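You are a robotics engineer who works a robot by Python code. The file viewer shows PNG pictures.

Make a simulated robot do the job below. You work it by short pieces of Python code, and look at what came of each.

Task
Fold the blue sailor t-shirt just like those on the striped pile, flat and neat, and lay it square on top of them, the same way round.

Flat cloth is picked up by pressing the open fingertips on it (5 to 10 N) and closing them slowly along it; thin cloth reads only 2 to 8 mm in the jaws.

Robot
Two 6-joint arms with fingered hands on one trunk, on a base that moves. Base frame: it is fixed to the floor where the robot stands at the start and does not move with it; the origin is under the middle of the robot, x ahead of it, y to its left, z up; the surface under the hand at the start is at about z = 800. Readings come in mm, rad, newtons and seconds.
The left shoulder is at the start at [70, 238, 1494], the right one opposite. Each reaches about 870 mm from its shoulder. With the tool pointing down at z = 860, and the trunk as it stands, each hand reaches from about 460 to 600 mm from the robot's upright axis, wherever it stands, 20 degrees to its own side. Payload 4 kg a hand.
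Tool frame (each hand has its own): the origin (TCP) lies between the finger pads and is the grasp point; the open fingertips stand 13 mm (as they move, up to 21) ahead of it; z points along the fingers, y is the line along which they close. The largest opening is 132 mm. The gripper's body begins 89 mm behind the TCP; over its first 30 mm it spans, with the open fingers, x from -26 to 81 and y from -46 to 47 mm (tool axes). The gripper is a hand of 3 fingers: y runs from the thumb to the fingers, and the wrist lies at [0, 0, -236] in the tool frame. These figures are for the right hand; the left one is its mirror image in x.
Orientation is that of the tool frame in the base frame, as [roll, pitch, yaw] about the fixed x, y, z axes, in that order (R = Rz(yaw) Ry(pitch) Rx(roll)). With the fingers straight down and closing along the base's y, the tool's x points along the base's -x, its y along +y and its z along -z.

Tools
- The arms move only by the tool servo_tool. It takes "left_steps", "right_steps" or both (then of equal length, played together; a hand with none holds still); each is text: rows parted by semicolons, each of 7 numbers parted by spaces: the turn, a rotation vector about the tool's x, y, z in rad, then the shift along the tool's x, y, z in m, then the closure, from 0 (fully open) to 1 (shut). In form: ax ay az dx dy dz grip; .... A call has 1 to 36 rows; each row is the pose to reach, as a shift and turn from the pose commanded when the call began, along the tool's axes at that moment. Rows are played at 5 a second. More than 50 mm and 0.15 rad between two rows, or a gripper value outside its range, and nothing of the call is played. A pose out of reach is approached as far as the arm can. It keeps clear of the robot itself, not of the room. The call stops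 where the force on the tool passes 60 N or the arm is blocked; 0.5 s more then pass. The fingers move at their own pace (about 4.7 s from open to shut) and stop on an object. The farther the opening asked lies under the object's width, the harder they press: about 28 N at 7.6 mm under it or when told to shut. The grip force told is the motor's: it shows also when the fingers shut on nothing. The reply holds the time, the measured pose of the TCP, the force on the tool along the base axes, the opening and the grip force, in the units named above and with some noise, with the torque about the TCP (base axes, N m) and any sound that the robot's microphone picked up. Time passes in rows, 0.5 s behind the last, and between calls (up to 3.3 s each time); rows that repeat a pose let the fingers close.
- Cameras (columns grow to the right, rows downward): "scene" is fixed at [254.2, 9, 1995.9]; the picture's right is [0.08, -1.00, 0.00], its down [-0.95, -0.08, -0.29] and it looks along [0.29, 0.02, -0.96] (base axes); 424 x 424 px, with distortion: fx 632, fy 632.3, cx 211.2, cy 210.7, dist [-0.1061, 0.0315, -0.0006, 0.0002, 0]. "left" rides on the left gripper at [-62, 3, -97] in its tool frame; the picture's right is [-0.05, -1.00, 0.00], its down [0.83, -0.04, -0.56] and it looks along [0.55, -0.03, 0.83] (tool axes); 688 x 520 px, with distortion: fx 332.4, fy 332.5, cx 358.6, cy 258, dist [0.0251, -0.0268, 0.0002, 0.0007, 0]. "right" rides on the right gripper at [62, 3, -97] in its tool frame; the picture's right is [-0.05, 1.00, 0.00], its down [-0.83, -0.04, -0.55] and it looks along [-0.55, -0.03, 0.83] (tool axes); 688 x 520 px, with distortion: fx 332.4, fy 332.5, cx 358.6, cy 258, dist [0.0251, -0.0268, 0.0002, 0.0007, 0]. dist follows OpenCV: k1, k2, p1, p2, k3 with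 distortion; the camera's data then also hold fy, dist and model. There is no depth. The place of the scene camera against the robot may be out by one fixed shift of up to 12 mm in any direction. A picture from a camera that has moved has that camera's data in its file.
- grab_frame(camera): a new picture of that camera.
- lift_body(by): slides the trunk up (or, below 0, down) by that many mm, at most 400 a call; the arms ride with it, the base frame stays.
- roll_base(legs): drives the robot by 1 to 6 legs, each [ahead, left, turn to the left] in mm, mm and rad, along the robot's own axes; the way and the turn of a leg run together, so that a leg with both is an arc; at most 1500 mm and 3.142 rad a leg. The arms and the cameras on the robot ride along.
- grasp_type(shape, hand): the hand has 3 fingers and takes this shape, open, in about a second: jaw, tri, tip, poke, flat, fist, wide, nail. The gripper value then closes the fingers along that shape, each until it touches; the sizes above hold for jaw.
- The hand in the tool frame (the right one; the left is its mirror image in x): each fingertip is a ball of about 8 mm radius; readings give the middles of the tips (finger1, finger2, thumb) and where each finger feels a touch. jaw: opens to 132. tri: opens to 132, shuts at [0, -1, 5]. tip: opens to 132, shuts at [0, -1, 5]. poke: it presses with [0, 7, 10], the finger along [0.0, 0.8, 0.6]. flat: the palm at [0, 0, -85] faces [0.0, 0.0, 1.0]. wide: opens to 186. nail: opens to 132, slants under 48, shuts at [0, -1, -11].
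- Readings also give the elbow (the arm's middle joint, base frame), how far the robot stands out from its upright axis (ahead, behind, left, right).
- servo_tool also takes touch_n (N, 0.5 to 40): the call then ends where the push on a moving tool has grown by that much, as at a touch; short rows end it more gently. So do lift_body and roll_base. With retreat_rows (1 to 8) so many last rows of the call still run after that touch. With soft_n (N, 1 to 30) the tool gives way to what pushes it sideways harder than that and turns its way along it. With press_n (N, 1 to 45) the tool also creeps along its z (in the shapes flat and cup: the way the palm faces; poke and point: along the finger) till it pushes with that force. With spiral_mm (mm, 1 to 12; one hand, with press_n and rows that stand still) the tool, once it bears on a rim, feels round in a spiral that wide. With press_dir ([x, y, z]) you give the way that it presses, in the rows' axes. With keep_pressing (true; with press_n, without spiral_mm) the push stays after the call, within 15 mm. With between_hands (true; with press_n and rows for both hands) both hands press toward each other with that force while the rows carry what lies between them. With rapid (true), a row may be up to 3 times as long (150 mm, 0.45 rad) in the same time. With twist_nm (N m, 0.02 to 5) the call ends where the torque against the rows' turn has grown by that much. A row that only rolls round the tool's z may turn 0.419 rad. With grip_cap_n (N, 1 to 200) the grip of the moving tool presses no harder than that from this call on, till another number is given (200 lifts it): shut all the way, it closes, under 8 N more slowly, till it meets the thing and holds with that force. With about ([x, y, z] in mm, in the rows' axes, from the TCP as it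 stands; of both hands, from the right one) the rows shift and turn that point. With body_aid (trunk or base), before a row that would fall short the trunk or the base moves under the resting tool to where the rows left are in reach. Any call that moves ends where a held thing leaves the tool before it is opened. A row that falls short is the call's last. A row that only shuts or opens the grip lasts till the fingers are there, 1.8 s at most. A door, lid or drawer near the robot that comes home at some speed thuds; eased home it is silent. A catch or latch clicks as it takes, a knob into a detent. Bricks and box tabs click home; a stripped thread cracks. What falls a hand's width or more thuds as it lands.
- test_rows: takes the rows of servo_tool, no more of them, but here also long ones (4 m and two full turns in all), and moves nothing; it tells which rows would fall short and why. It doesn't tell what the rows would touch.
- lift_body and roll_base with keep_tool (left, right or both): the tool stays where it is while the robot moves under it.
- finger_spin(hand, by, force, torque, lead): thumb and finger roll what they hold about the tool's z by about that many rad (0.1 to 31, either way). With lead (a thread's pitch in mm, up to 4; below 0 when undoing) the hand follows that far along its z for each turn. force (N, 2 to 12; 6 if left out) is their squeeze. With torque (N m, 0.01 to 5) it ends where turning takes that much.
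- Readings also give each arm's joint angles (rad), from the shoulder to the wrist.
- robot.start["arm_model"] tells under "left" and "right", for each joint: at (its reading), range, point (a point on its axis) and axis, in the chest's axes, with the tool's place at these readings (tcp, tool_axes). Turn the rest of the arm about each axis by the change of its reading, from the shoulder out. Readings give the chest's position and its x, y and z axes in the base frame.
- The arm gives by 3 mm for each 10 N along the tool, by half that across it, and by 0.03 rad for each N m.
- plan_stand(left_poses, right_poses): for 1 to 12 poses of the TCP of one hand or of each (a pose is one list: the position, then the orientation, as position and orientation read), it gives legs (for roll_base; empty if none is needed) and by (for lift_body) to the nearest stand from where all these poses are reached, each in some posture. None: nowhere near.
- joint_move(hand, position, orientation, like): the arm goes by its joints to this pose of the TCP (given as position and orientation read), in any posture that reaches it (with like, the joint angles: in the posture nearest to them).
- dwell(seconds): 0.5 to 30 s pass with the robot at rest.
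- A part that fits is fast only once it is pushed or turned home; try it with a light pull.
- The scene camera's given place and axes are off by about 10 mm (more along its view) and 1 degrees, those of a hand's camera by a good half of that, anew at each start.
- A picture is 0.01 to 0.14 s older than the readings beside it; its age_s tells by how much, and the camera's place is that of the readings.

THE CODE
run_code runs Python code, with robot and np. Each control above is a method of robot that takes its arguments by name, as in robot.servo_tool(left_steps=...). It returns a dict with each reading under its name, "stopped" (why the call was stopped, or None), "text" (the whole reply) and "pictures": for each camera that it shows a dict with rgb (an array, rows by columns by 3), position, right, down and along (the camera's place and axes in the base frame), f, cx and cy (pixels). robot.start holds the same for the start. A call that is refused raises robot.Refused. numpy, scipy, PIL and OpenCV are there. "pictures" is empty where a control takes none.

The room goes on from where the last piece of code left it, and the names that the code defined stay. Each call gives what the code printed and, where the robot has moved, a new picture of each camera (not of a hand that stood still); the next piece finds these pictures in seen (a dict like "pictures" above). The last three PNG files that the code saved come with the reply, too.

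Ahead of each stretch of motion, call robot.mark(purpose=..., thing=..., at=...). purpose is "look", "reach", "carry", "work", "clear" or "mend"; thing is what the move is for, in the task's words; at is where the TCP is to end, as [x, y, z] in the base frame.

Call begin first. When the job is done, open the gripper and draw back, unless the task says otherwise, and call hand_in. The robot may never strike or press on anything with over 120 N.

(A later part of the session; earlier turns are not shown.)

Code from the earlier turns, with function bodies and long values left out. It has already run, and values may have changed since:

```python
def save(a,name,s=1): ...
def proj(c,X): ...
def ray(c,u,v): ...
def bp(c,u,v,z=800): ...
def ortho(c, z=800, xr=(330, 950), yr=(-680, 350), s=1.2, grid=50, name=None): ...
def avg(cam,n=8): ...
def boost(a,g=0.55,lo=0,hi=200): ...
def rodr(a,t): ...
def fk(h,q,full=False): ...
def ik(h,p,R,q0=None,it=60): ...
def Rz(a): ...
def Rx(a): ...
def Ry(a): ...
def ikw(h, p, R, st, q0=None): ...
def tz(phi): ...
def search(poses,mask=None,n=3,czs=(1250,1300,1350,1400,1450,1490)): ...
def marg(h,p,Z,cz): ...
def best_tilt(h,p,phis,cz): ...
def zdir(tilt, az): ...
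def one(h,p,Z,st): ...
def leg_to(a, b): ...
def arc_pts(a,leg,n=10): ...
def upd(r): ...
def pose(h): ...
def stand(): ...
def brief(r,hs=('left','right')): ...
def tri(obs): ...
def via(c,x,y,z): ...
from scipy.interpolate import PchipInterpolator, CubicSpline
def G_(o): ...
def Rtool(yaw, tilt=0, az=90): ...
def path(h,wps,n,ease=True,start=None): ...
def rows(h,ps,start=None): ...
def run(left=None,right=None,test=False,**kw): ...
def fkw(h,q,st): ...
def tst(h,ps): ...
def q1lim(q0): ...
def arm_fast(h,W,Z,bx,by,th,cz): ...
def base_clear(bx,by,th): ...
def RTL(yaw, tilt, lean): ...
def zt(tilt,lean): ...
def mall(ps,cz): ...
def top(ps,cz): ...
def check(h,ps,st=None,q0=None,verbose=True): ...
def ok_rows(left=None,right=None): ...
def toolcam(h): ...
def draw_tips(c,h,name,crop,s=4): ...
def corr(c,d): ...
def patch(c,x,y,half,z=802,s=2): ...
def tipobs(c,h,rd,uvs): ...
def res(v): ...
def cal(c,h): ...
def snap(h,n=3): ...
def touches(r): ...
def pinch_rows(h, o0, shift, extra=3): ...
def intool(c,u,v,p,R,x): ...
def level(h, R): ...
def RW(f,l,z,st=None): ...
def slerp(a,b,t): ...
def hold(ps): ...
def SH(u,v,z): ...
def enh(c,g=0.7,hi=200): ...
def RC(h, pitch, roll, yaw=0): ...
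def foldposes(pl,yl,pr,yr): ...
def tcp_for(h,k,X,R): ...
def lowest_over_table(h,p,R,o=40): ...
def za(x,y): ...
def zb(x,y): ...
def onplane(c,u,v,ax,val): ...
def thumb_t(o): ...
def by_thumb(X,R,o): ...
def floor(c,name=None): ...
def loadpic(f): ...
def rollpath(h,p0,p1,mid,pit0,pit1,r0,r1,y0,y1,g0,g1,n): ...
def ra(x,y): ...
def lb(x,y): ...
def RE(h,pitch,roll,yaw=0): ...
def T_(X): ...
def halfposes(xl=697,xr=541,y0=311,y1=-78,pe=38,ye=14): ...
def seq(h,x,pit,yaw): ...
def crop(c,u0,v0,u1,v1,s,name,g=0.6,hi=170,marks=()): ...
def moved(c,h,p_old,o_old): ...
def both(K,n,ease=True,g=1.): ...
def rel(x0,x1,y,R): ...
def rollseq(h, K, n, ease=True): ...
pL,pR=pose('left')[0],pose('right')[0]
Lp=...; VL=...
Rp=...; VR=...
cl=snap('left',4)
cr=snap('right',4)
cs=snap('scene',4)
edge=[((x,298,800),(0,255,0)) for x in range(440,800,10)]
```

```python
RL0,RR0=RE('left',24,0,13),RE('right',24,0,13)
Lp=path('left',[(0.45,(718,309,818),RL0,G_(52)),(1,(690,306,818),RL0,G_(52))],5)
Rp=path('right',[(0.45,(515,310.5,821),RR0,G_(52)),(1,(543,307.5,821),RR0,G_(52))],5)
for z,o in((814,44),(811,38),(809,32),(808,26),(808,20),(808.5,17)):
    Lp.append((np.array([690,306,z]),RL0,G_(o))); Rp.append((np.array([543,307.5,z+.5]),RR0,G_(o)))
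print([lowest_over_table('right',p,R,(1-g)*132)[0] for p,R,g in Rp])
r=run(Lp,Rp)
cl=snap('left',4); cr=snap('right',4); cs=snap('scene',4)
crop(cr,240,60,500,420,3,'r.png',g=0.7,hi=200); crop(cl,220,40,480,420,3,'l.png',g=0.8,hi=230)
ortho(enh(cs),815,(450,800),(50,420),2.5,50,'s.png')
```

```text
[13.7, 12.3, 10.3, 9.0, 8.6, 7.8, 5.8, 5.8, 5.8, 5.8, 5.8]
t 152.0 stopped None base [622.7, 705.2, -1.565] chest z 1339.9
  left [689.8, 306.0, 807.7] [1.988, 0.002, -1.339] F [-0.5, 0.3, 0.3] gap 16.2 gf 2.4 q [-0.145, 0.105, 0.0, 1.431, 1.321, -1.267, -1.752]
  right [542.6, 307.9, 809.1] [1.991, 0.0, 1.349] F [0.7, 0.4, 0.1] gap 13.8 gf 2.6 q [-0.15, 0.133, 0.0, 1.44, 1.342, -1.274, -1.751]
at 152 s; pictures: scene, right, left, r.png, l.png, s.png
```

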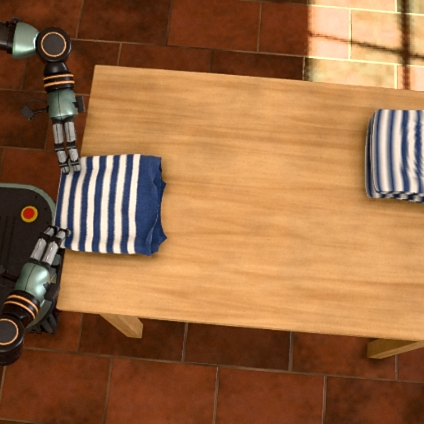

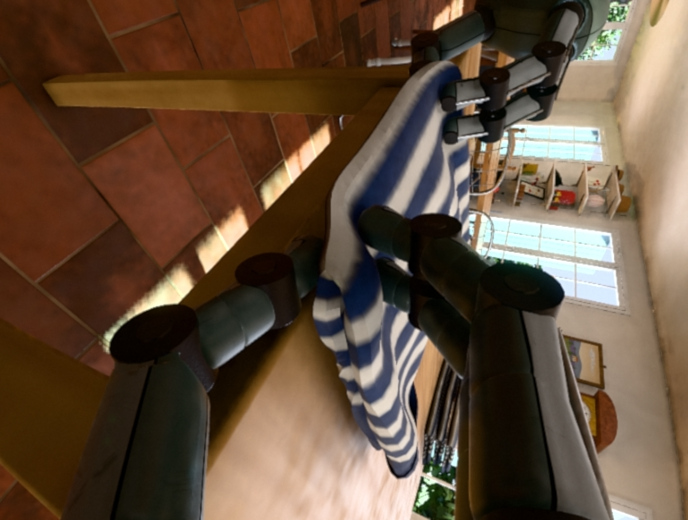

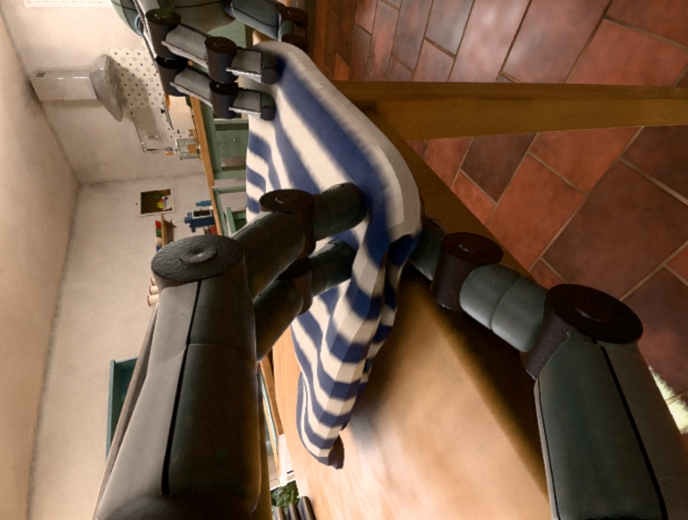

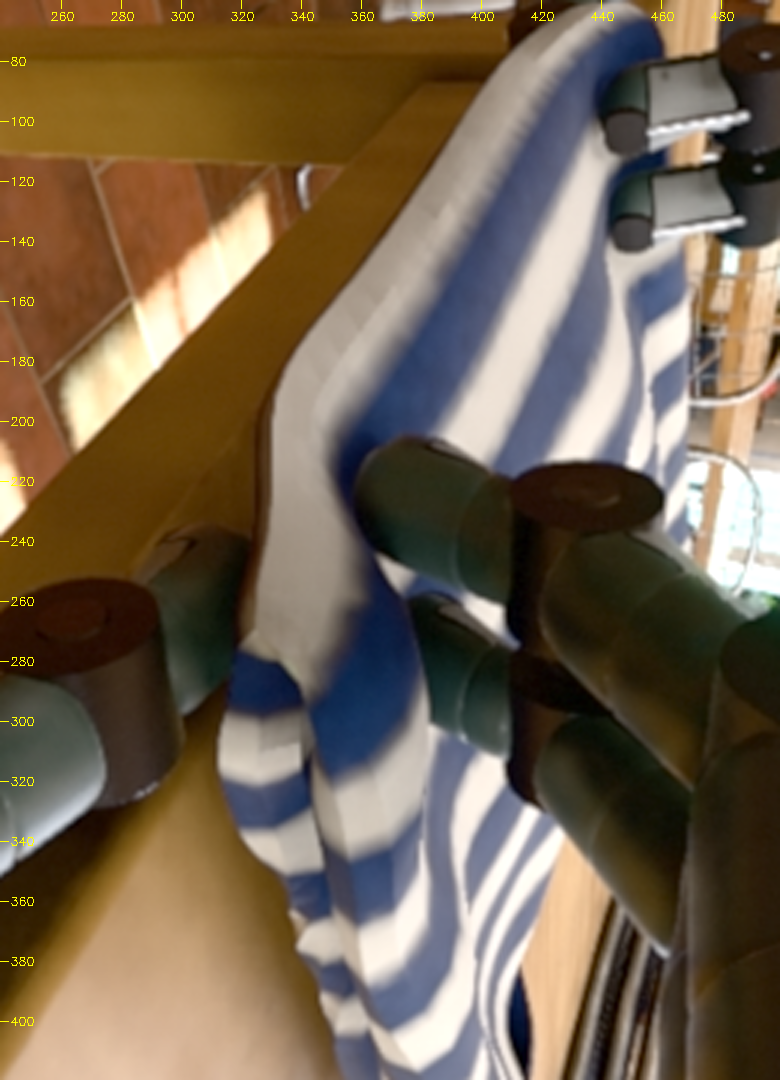

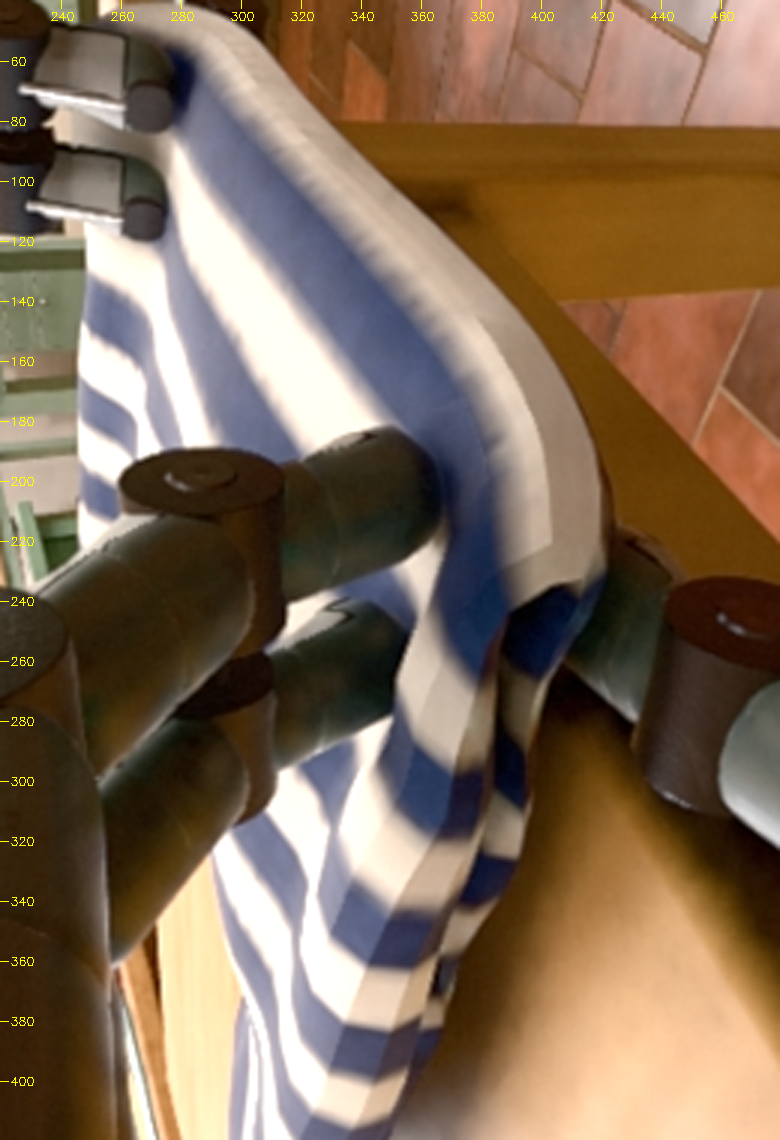

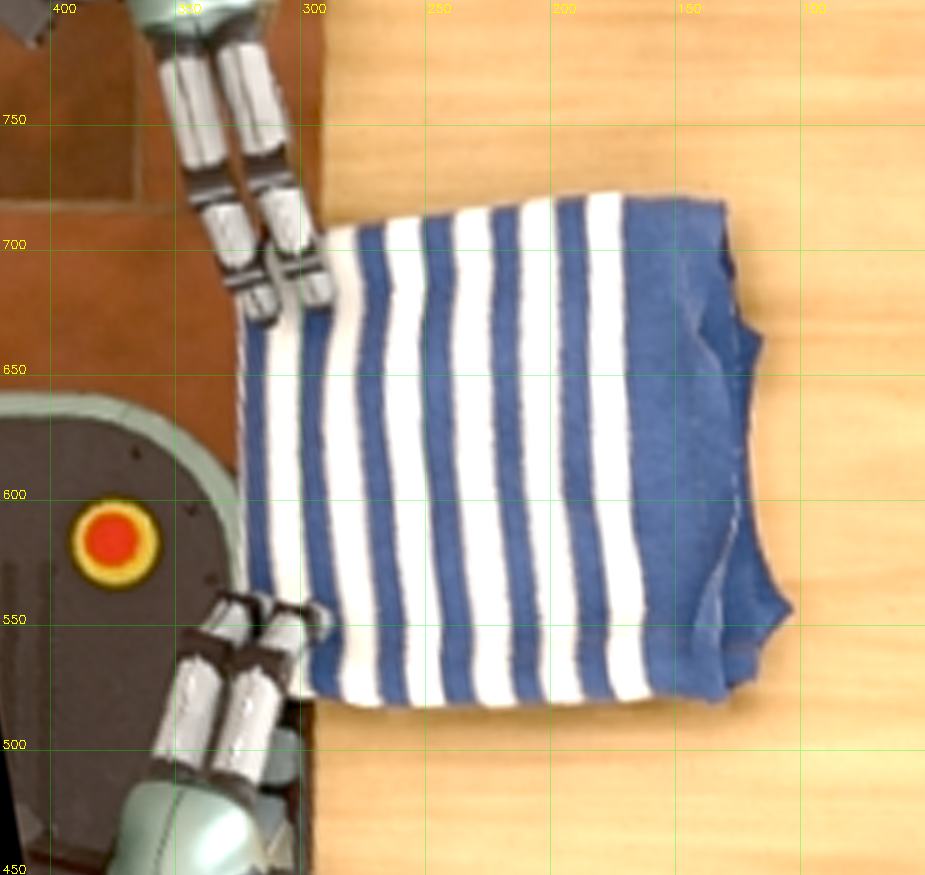

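```python
def RN(h,pitch,roll,yaw=0): return Rz(np.pi/2)@RC(h,pitch,roll,yaw)   # heading +90 deg
st=stand()
for pit,yaw in((15,3),(15,8),(20,5)):
    for y,z in((290,1100),(320,1100),(260,1100)):
        print(pit,yaw,y,z,end=' '); check('left',[(np.array([690,y,z]),RE('left',pit,90,yaw),1)],st,q0=np.array([-0.3,0.2,2.0,1.4,-1.3,0.0]))
def lay(h,x,yw,pe=22):
    K=[(-505,1085,15,90,3),(-505,1055,15,90,3),(-470,1041,15,98,2),(-435,1013,16,110,1),(-391,973,18,125,yw*.4),(-355,935,20,143,yw*.7),(-330,905,21,160,yw*.9),(-298,882,pe,172,yw)]
    return [(np.array([x,y,z]),RN(h,p,ro,ya),1) for y,z,p,ro,ya in K]
for by in(-820,-850,-880):
  for cz in(1340,1280):
    for yw in(0,-8):
        print(by,cz,yw,end=' '); check('left',lay('left',686,yw),(760,by,np.pi/2,cz),q0=np.array([-0.3,0.2,2.0,1.4,-1.3,0.0]))
```

```text
15 3 290 1100 left err 0.1 body 0.40 margins [1.22 0.66 0.49 1.31 0.46 2.47] step 0 mm 0.000 rad dq 0.00 q end [ 0.06  0.26  2.03  1.55 -1.55  0.53]
15 3 320 1100 left err 0.0 body 0.45 margins [1.12 0.71 0.39 1.28 0.5  2.46] step 0 mm 0.000 rad dq 0.00 q end [-0.03  0.3   2.13  1.58 -1.5   0.54]
15 3 260 1100 left err 0.1 body 0.37 margins [1.31 0.63 0.59 1.33 0.43 2.49] step 0 mm 0.000 rad dq 0.00 q end [ 0.15  0.22  1.92  1.53 -1.58  0.51]
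15 8 290 1100 left err 0.0 body 0.42 margins [1.16 0.68 0.42 1.34 0.55 2.43] step 0 mm 0.000 rad dq 0.00 q end [ 0.    0.28  2.09  1.52 -1.45  0.57]
15 8 320 1100 left err 0.0 body 0.47 margins [1.06 0.73 0.32 1.32 0.6  2.43] step 0 mm 0.000 rad dq 0.00 q end [-0.09  0.33  2.19  1.54 -1.4   0.58]
15 8 260 1100 left err 0.1 body 0.38 margins [1.25 0.64 0.52 1.37 0.52 2.45] step 0 mm 0.000 rad dq 0.00 q end [ 0.1   0.24  1.99  1.5  -1.49  0.55]
20 5 290 1100 left err 0.1 body 0.39 margins [1.22 0.65 0.42 1.41 0.43 2.39] step 0 mm 0.000 rad dq 0.00 q end [ 0.07  0.25  2.09  1.45 -1.58  0.61]
20 5 320 1100 left err 0.1 body 0.44 margins [1.13 0.7  0.32 1.38 0.47 2.37] step 0 mm 0.000 rad dq 0.00 q end [-0.02  0.3   2.19  1.48 -1.53  0.63]
20 5 260 1100 left err 0.2 body 0.36 margins [1.31 0.61 0.53 1.43 0.4  2.41] step 0 mm 0.000 rad dq 0.00 q end [ 0.16  0.21  1.98  1.43 -1.61  0.59]
-820 1340 0 left err 0.2 body 0.27 margins [0.82 0.51 0.21 1.16 0.4  1.77] step 59 mm 0.316 rad dq 0.26 q end [ 0.4   0.11  0.97  1.29 -1.56  1.23]
-820 1340 -8 left err 0.1 body 0.27 margins [0.82 0.5  0.21 1.16 0.31 1.9 ] step 59 mm 0.305 rad dq 0.34 q end [ 0.55  0.1   0.75  1.23 -1.66  1.1 ]
-820 1280 0 left err 0.2 body 0.28 margins [0.88 0.53 0.09 1.06 0.37 1.57] step 59 mm 0.316 rad dq 0.23 q end [ 0.36  0.13  1.23  1.31 -1.62  1.43]
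-820 1280 -8 left err 0.2 body 0.29 margins [0.88 0.51 0.09 1.06 0.26 1.68] step 59 mm 0.305 rad dq 0.28 q end [ 0.48  0.11  1.05  1.27 -1.74  1.32]
-850 1340 0 left err 0.3 body 0.27 margins [0.93 0.5  0.3  1.19 0.39 1.85] step 59 mm 0.316 rad dq 0.32 q end [ 0.54  0.1   0.75  1.27 -1.54  1.15]
-850 1340 -8 left err 0.2 body 0.28 margins [0.93 0.49 0.26 1.19 0.31 2.01] step 59 mm 0.305 rad dq 0.60 q end [ 0.8   0.09  0.3   1.19 -1.59  0.91]
-850 1280 0 left err 0.2 body 0.29 margins [1.   0.52 0.19 1.12 0.36 1.63] step 59 mm 0.316 rad dq 0.24 q end [ 0.47  0.12  1.06  1.29 -1.61  1.38]
-850 1280 -8 left err 0.2 body 0.29 margins [1.   0.5  0.19 1.12 0.26 1.76] step 59 mm 0.305 rad dq 0.31 q end [ 0.61  0.1   0.84  1.24 -1.72  1.24]
-880 1340 0 left err 0.2 body 0.28 margins [1.03 0.49 0.27 1.23 0.38 1.98] step 59 mm 0.316 rad dq 0.58 q end [ 0.79  0.09  0.31  1.26 -1.48  0.96]
-880 1340 -8 left err 29.7 body 0.29 margins [1.03 0.48 0.   1.23 0.31 2.12] step 59 mm 0.305 rad dq 0.59 q end [ 0.96  0.08  0.03  1.17 -1.55  0.81]
-880 1280 0 left err 0.2 body 0.30 margins [1.1  0.51 0.28 1.17 0.35 1.7 ] step 59 mm 0.316 rad dq 0.30 q end [ 0.61  0.1   0.84  1.27 -1.59  1.3 ]
-880 1280 -8 left err 0.1 body 0.30 margins [1.1  0.49 0.28 1.17 0.26 1.88] step 59 mm 0.305 rad dq 0.46 q end [ 0.8   0.09  0.5   1.21 -1.67  1.1 ]
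at 152 s; pictures: none, as the robot has not moved
```

```python
XL,XR=690.,543.
Lp=[(np.array([XL,306,z]),RL0,1.) for z in(809,810,812,813)]; Rp=[(np.array([XR,307.5,z]),RR0,1.) for z in(810,811,812,813)]
r=run(Lp,Rp,grip_cap_n=12)
robot.mark(purpose="carry",thing="folded blue sailor t-shirt, onto the striped pile",at=[833,-298,882])
Lp,Rp=both([(0.45,303,850,22,22,12),(1,292,905,20,50,9)],9)
check('left',Lp); check('right',Rp)
r=run(Lp,Rp)
cl=snap('left',3); cr=snap('right',3); cs=snap('scene',3)
save(enh(cl)['rgb'],'l.png',1.3); save(enh(cr)['rgb'],'r.png',1.3); ortho(enh(cs),815,(450,800),(50,420),2.5,50,'s.png')
```

```text
t 153.7 stopped None base [622.7, 705.2, -1.565] chest z 1339.9
  left [689.9, 306.8, 813.3] [1.997, 0.0, -1.347] F [-1.1, -0.2, 0.0] gap 8.4 gf 7.1 q [-0.15, 0.106, 0.0, 1.463, 1.306, -1.279, -1.728]
  right [543.0, 307.3, 812.5] [1.991, -0.002, 1.34] F [1.0, 0.9, 0.0] gap 9.6 gf 5.4 q [-0.157, 0.131, 0.0, 1.459, 1.34, -1.269, -1.735]
  ! right_touch: [-, -, [-7.6, -11.2, 4.8]]
left err 0.2 body 0.23 margins [1.01 0.5  0.87 1.5  0.59 1.35] step 13 mm 0.114 rad dq 0.15 q end [-0.1   0.14  1.65  1.36 -1.41 -0.66]
right err 0.2 body 0.28 margins [1.   0.55 0.87 1.44 0.61 1.35] step 13 mm 0.114 rad dq 0.15 q end [-0.11  0.2   1.65  1.42 -1.39 -0.67]
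t 156.2 stopped None base [622.7, 705.2, -1.565] chest z 1339.9
  left [690.5, 291.9, 904.9] [2.08, 0.808, -1.03] F [-0.9, -0.1, -0.3] gap 5.4 gf 12.2 q [-0.119, 0.161, 0.0, 1.667, 1.386, -1.403, -0.661]
  right [542.9, 292.3, 905.7] [2.079, -0.806, 1.037] F [1.1, 0.4, -0.6] gap 6.6 gf 9.9 q [-0.122, 0.19, 0.0, 1.669, 1.417, -1.396, -0.667]
at 157 s; pictures: scene, right, left, l.png, r.png, s.png
```

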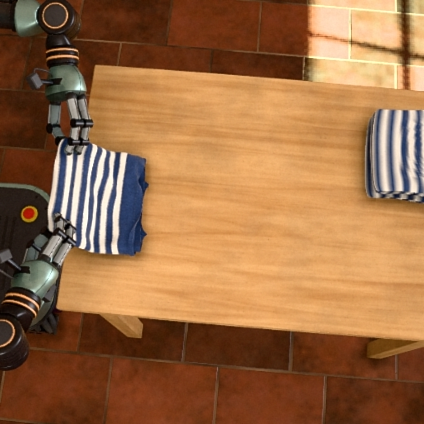

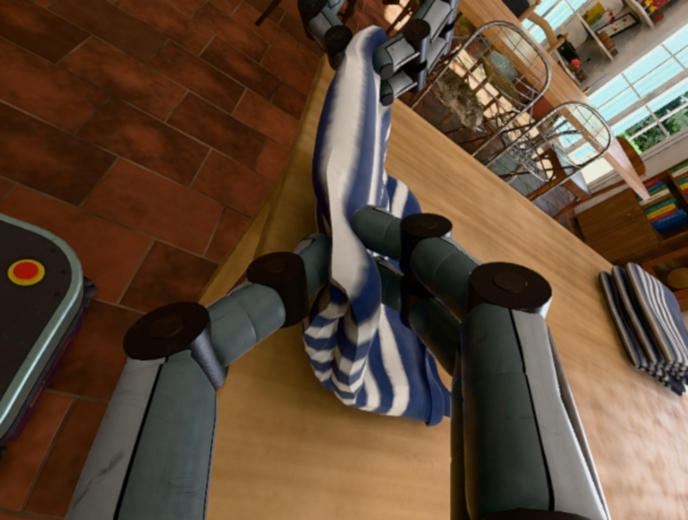

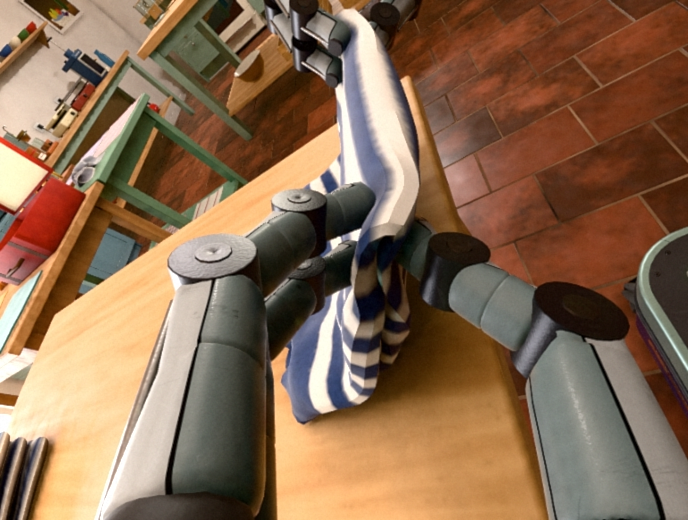

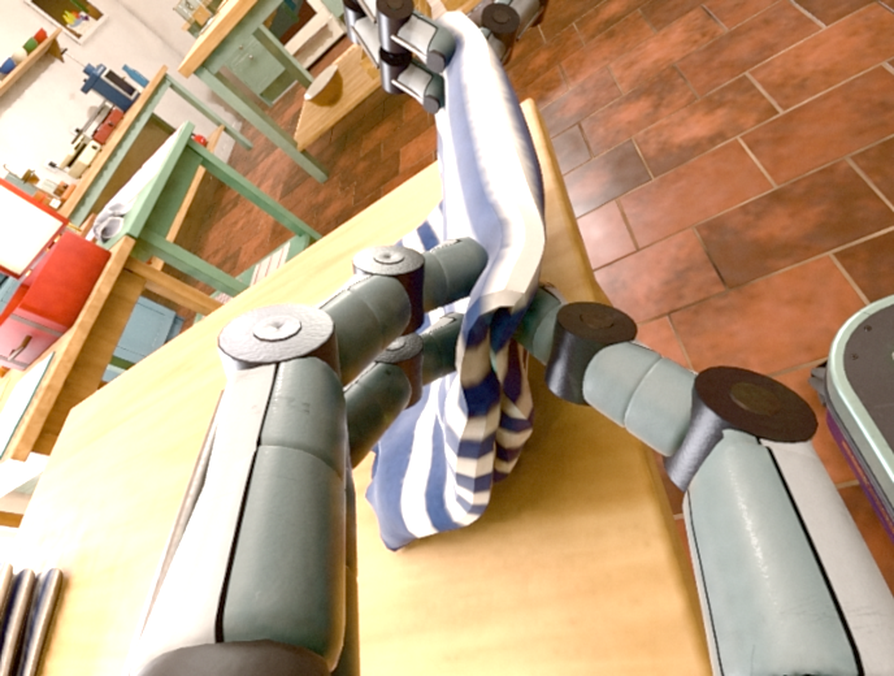

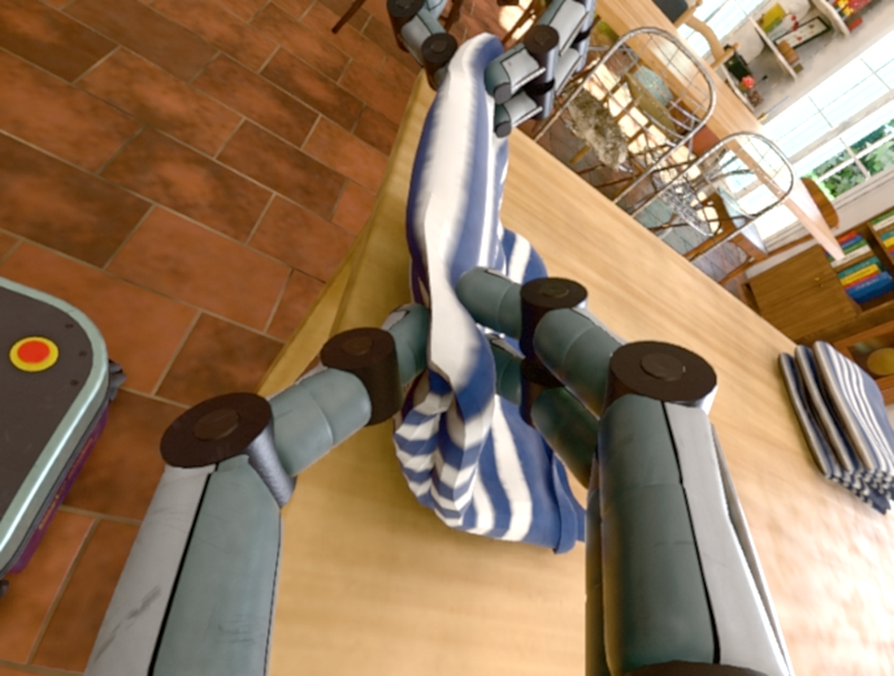

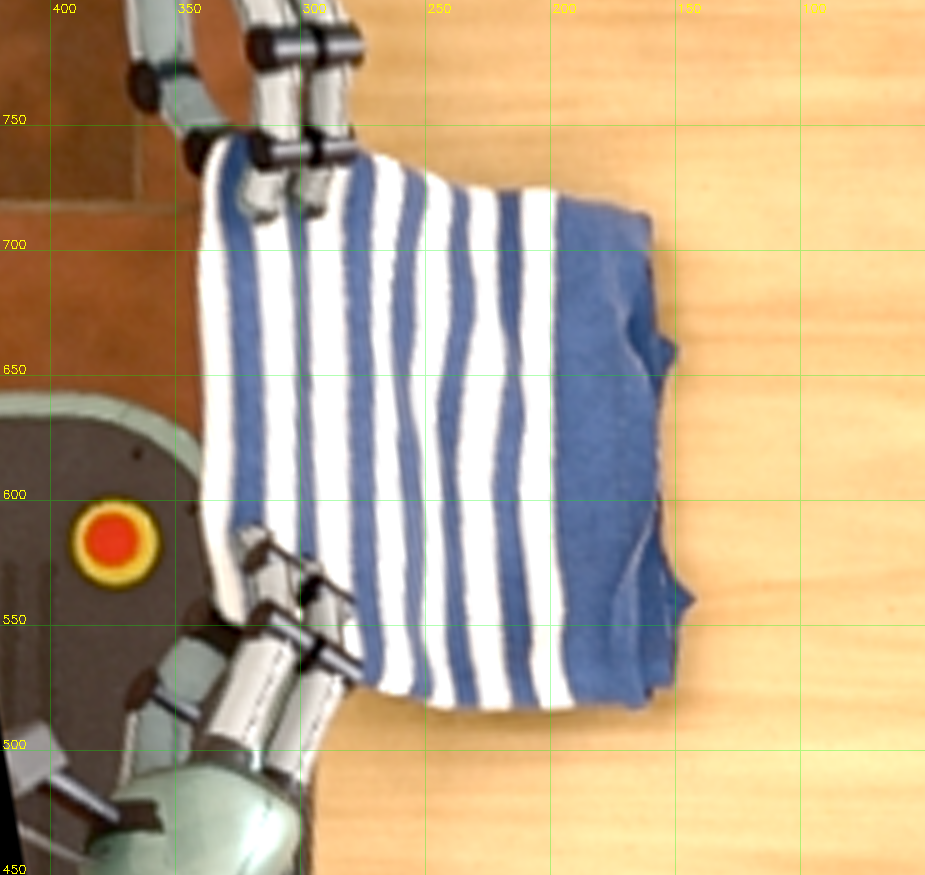

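```python
Lp,Rp=both([(0.28,281,960,18,72,6),(0.62,272,1015,16,86,4),(1,280,1100,15,90,3)],15)
check('left',Lp); check('right',Rp); print(ok_rows(Lp,Rp))
r=run(Lp,Rp)
cl=snap('left',3); cr=snap('right',3); cs=snap('scene',3)
save(enh(cl)['rgb'],'l.png',1.4); save(enh(cr)['rgb'],'r.png',1.4); save(enh(cs)['rgb'][60:330,0:200],'s.png',4)
print(r['stands out'] if 'stands out' in r else None)
```

```text
left err 0.3 body 0.28 margins [1.06 0.55 0.52 1.32 0.45 2.42] step 15 mm 0.090 rad dq 0.12 q end [ 0.09  0.25  1.99  1.55 -1.56  0.53]
right err 0.2 body 0.35 margins [1.05 0.61 0.52 1.23 0.49 2.42] step 15 mm 0.091 rad dq 0.12 q end [ 0.08  0.34  1.99  1.63 -1.51  0.51]
True
t 160.5 stopped None base [622.7, 705.2, -1.565] chest z 1339.9
  left [689.8, 280.5, 1099.9] [3.119, 1.304, 0.031] F [-0.7, 0.0, -0.4] gap 5.4 gf 11.8 q [0.072, 0.283, 0.0, 2.025, 1.569, -1.538, 0.529]
  right [543.5, 279.0, 1099.6] [-3.135, -1.307, -0.063] F [0.6, 0.5, -0.8] gap 5.4 gf 12.5 q [0.065, 0.328, 0.0, 2.019, 1.609, -1.508, 0.525]
[480.0, 260.0, 390.0, 400.0]
at 162 s; pictures: scene, right, left, l.png, r.png, s.png
```

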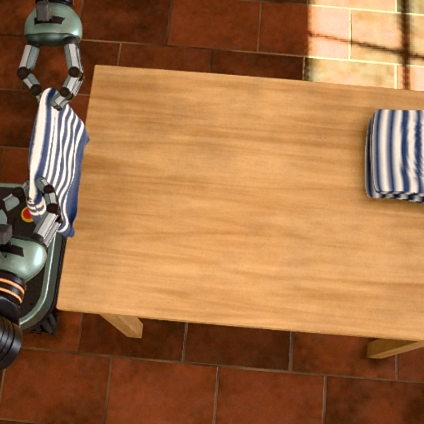

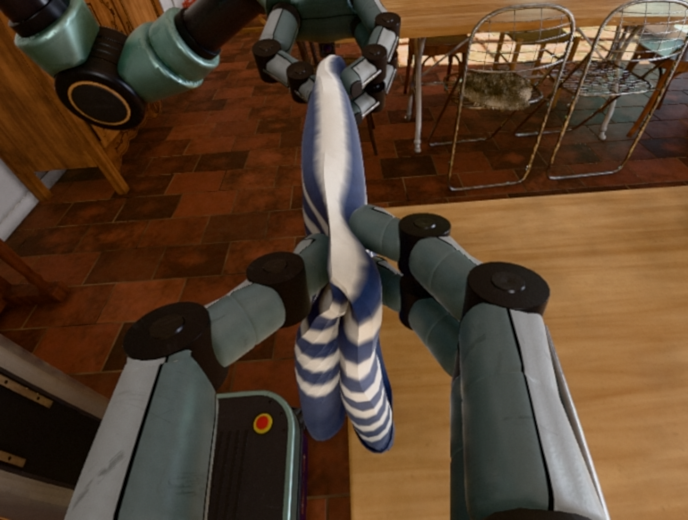

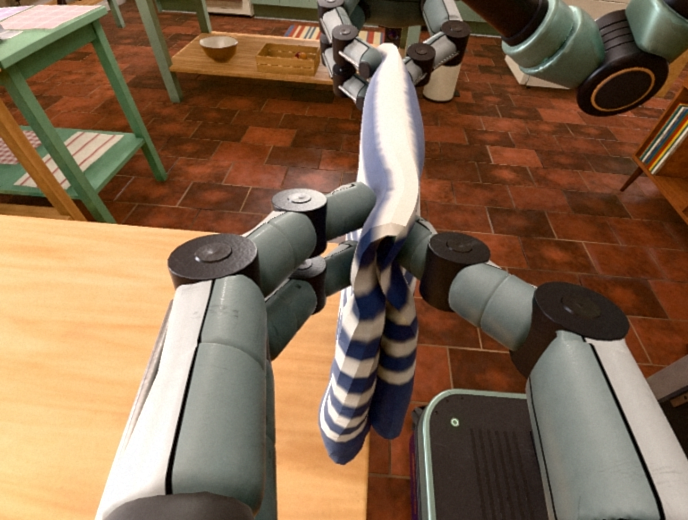

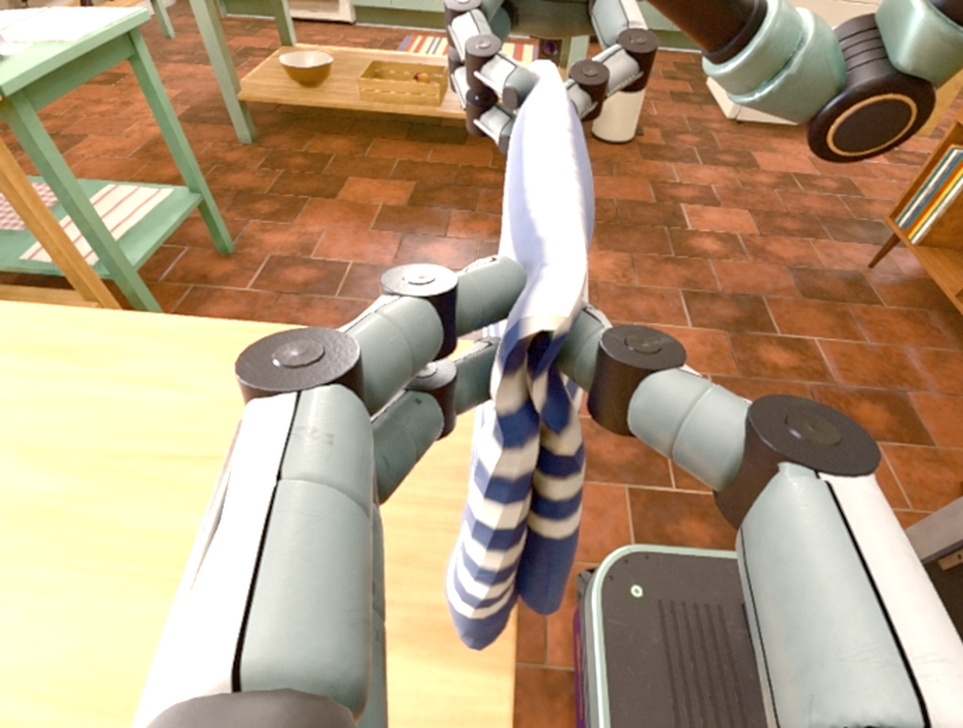

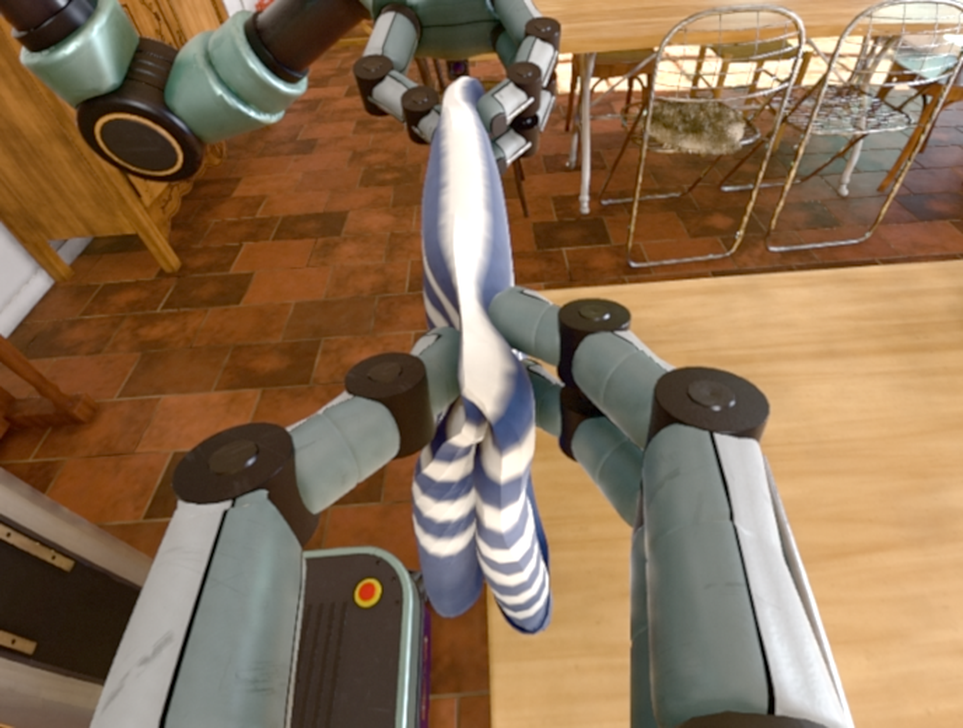

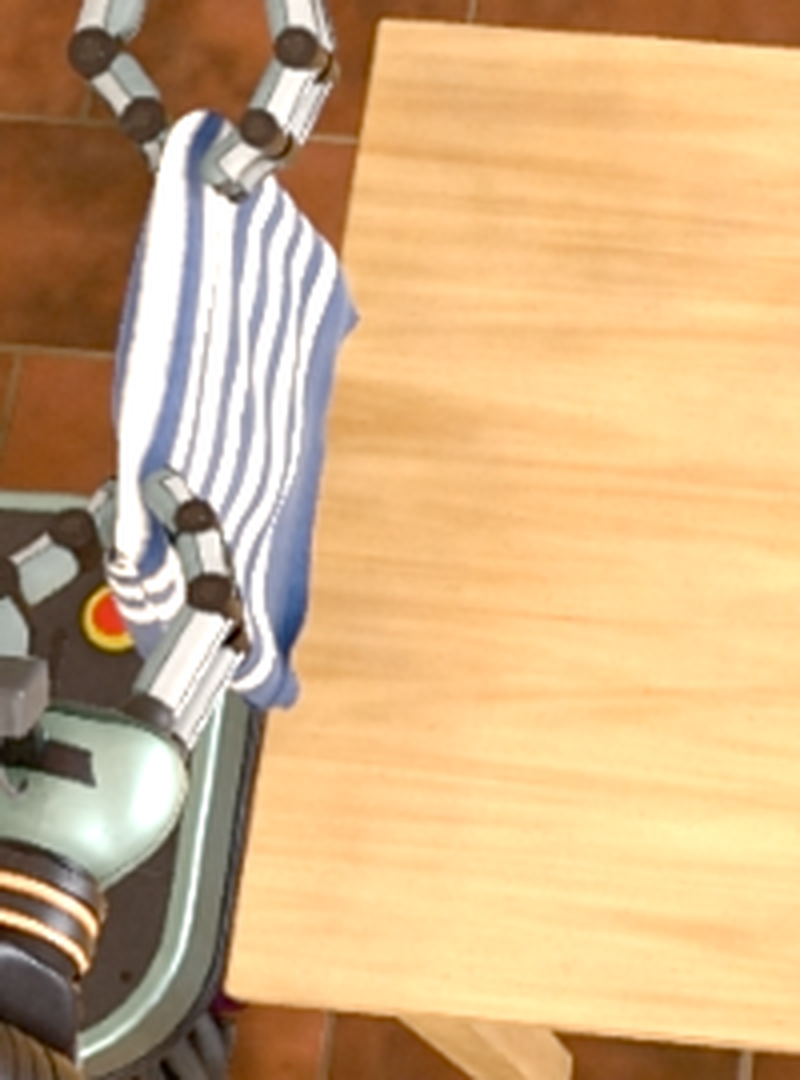

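```python
for nm,(u,v) in dict(chair1a=(450,189),chair1b=(522,182),chair2a=(550,178),chair2b=(617,171),tableleg=(417,152),bent=(376,154),cab=(122,193),cab2=(46,200),chairL=(62,298)).items():
    print(nm,bp(cr,u,v,0).round())
def route(P):
    a=stand()[:3]; legs=[]; pts=[]
    for b in P:
        leg=leg_to(a,b); legs.append(leg); pts+=arc_pts(a,leg,30); a=b
    A=np.array(pts); m=base_clear(A[:,0],A[:,1],A[:,2])
    print([np.round(l,2).tolist() for l in legs],'min clear',m.min().round(),'at',A[m.argmin()].round(2),'xmax',A[:,0].max().round(),'y range',A[:,1].min().round(),A[:,1].max().round(),'len',sum(np.hypot(l[0],l[1]) for l in legs).round())
    return legs,A
for M in((1330,-75),(1370,-100),(1400,-130)):
    route([(*M,-np.pi)])
    route([(*M,-np.pi),(760,-840,-1.5*np.pi)])
route([(1350,0,-np.pi),(1350,-380,-np.pi),(850,-860,-1.5*np.pi),(760,-835,-1.5*np.pi)])
route([(1350,0,-np.pi),(1350,-330,-np.pi),(760,-840,-1.5*np.pi)])
route([(1350,-30,-np.pi),(1230,-720,-1.25*np.pi),(760,-840,-1.5*np.pi)])
ortho(enh(cr),0,(800,2600),(-1500,1400),0.4,200,'floor.png')
```

```text
chair1a [1985. -292.    0.]
chair1b [1995. -707.    0.]
chair2a [2010. -875.    0.]
chair2b [ 2026. -1274.     0.]
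tableleg [2397. -178.    0.]
bent [2413.   89.    0.]
cab [2203. 1665.    0.]
cab2 [2199. 2135.    0.]
chairL [1423. 1627.    0.]
[[60.69, 1169.04, -1.58]] min clear 74.0 at [1138.6   462.19   -2.35] xmax 1331.0 y range -75.0 705.0 len 1171.0
[[60.69, 1169.04, -1.58], [-153.15, 1048.51, -1.57]] min clear 3.0 at [1107.82 -679.21   -4.14] xmax 1337.0 y range -840.0 705.0 len 2230.0
[[49.05, 1220.16, -1.58]] min clear 89.0 at [1135.34  487.1    -2.3 ] xmax 1371.0 y range -100.0 705.0 len 1221.0
[[49.05, 1220.16, -1.58], [-102.1, 1060.29, -1.57]] min clear 20.0 at [1059.36 -736.92   -4.24] xmax 1373.0 y range -840.0 705.0 len 2286.0
[[49.18, 1267.32, -1.58]] min clear 96.0 at [1124.29  508.     -2.25] xmax 1401.0 y range -130.0 705.0 len 1268.0
[[49.18, 1267.32, -1.58], [-54.98, 1060.29, -1.57]] min clear 34.0 at [1031.52 -767.41   -4.29] xmax 1401.0 y range -840.0 705.0 len 2330.0
[[-14.11, 1126.02, -1.58], [0.0, 380.0, 0.0], [15.71, 769.69, -1.57], [25.0, 90.0, 0.0]] min clear 65.0 at [ 760.   -835.     -4.71] xmax 1350.0 y range -860.0 705.0 len 2369.0
[[-14.11, 1126.02, -1.58], [0.0, 330.0, 0.0], [62.83, 863.94, -1.57]] min clear 53.0 at [ 959.76 -817.8    -4.35] xmax 1350.0 y range -841.0 705.0 len 2322.0
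[[9.54, 1149.53, -1.58], [-157.2, 701.28, -0.79], [70.8, 492.71, -0.79]] min clear 67.0 at [ 842.66 -846.4    -4.58] xmax 1372.0 y range -846.0 705.0 len 2366.0
at 162 s; pictures: floor.png
```

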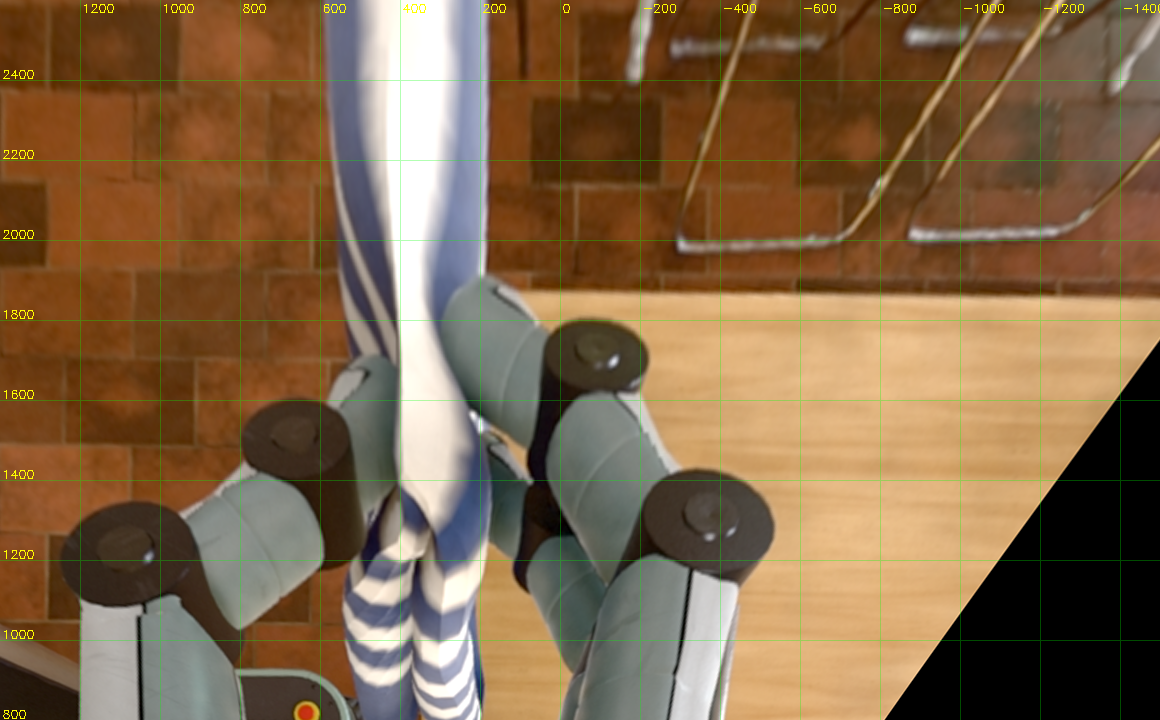

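```python
for M in((1400,-250),(1430,-250),(1430,-300),(1460,-250),(1460,-200)):
    print(M); route([(*M,-np.pi)]); route([(*M,-np.pi),(760,-845,-1.5*np.pi)])
```

```text
(1400, -250)
[[143.78, 1361.37, -1.58]] min clear 72.0 at [1180.27  423.86   -2.3 ] xmax 1405.0 y range -250.0 705.0 len 1369.0
[[143.78, 1361.37, -1.58], [35.34, 969.97, -1.57]] min clear 56.0 at [ 982.79 -812.05   -4.35] xmax 1405.0 y range -845.0 705.0 len 2340.0
(1430, -250)
[[120.27, 1385.02, -1.58]] min clear 85.0 at [1161.56  463.     -2.25] xmax 1433.0 y range -250.0 705.0 len 1390.0
[[120.27, 1385.02, -1.58], [58.9, 993.53, -1.57]] min clear 61.0 at [ 957.29 -825.63   -4.4 ] xmax 1433.0 y range -846.0 705.0 len 2386.0
(1430, -300)
[[159.68, 1424.21, -1.58]] min clear 74.0 at [1171.76  441.7    -2.25] xmax 1436.0 y range -300.0 705.0 len 1433.0
[[159.68, 1424.21, -1.58], [98.17, 954.26, -1.57]] min clear 67.0 at [ 887.67 -844.72   -4.5 ] xmax 1436.0 y range -848.0 705.0 len 2392.0
(1460, -250)
[[96.75, 1408.67, -1.58]] min clear 97.0 at [1138.95  500.14   -2.2 ] xmax 1462.0 y range -250.0 705.0 len 1412.0
[[96.75, 1408.67, -1.58], [82.47, 1017.09, -1.57]] min clear 66.0 at [ 895.77 -841.77   -4.5 ] xmax 1462.0 y range -847.0 705.0 len 2432.0
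(1460, -200)
[[57.34, 1369.48, -1.58]] min clear 107.0 at [1128.99  519.61   -2.2 ] xmax 1461.0 y range -200.0 705.0 len 1371.0
[[57.34, 1369.48, -1.58], [43.2, 1056.36, -1.57]] min clear 60.0 at [ 934.99 -829.2    -4.45] xmax 1461.0 y range -846.0 705.0 len 2428.0
at 162 s; pictures: none, as the robot has not moved
```

```python
legs,A=route([(1420,-260,-np.pi)])
r=upd(robot.roll_base(legs=legs)); brief(r)
cl=snap('left',3); cr=snap('right',3); cs=snap('scene',3)
save(enh(cl)['rgb'],'l.png',1.4); save(enh(cr)['rgb'],'r.png',1.4)
ortho(enh(cr),0,(0,2200),(-2400,0),0.45,200,'floor.png')
```

```text
[[135.99, 1384.97, -1.58]] min clear 78.0 at [1159.34  456.7    -2.25] xmax 1424.0 y range -260.0 705.0 len 1392.0
t 168.5 stopped None base [1421.2, -281.9, 3.125] chest z 1339.9
  left [995.6, -341.6, 1099.8] [3.121, 1.305, -1.56] F [0.1, 0.9, -0.2] gap 5.1 gf 12.4 q [0.07, 0.283, 0.0, 2.025, 1.569, -1.536, 0.527]
  right [998.0, -195.9, 1100.1] [-3.135, -1.307, -1.656] F [0.1, -1.0, -0.4] gap 5.7 gf 12.4 q [0.063, 0.328, 0.0, 2.021, 1.609, -1.508, 0.527]
  ! cut short: leg 1
at 169 s; pictures: scene, right, left, l.png, r.png, floor.png
```

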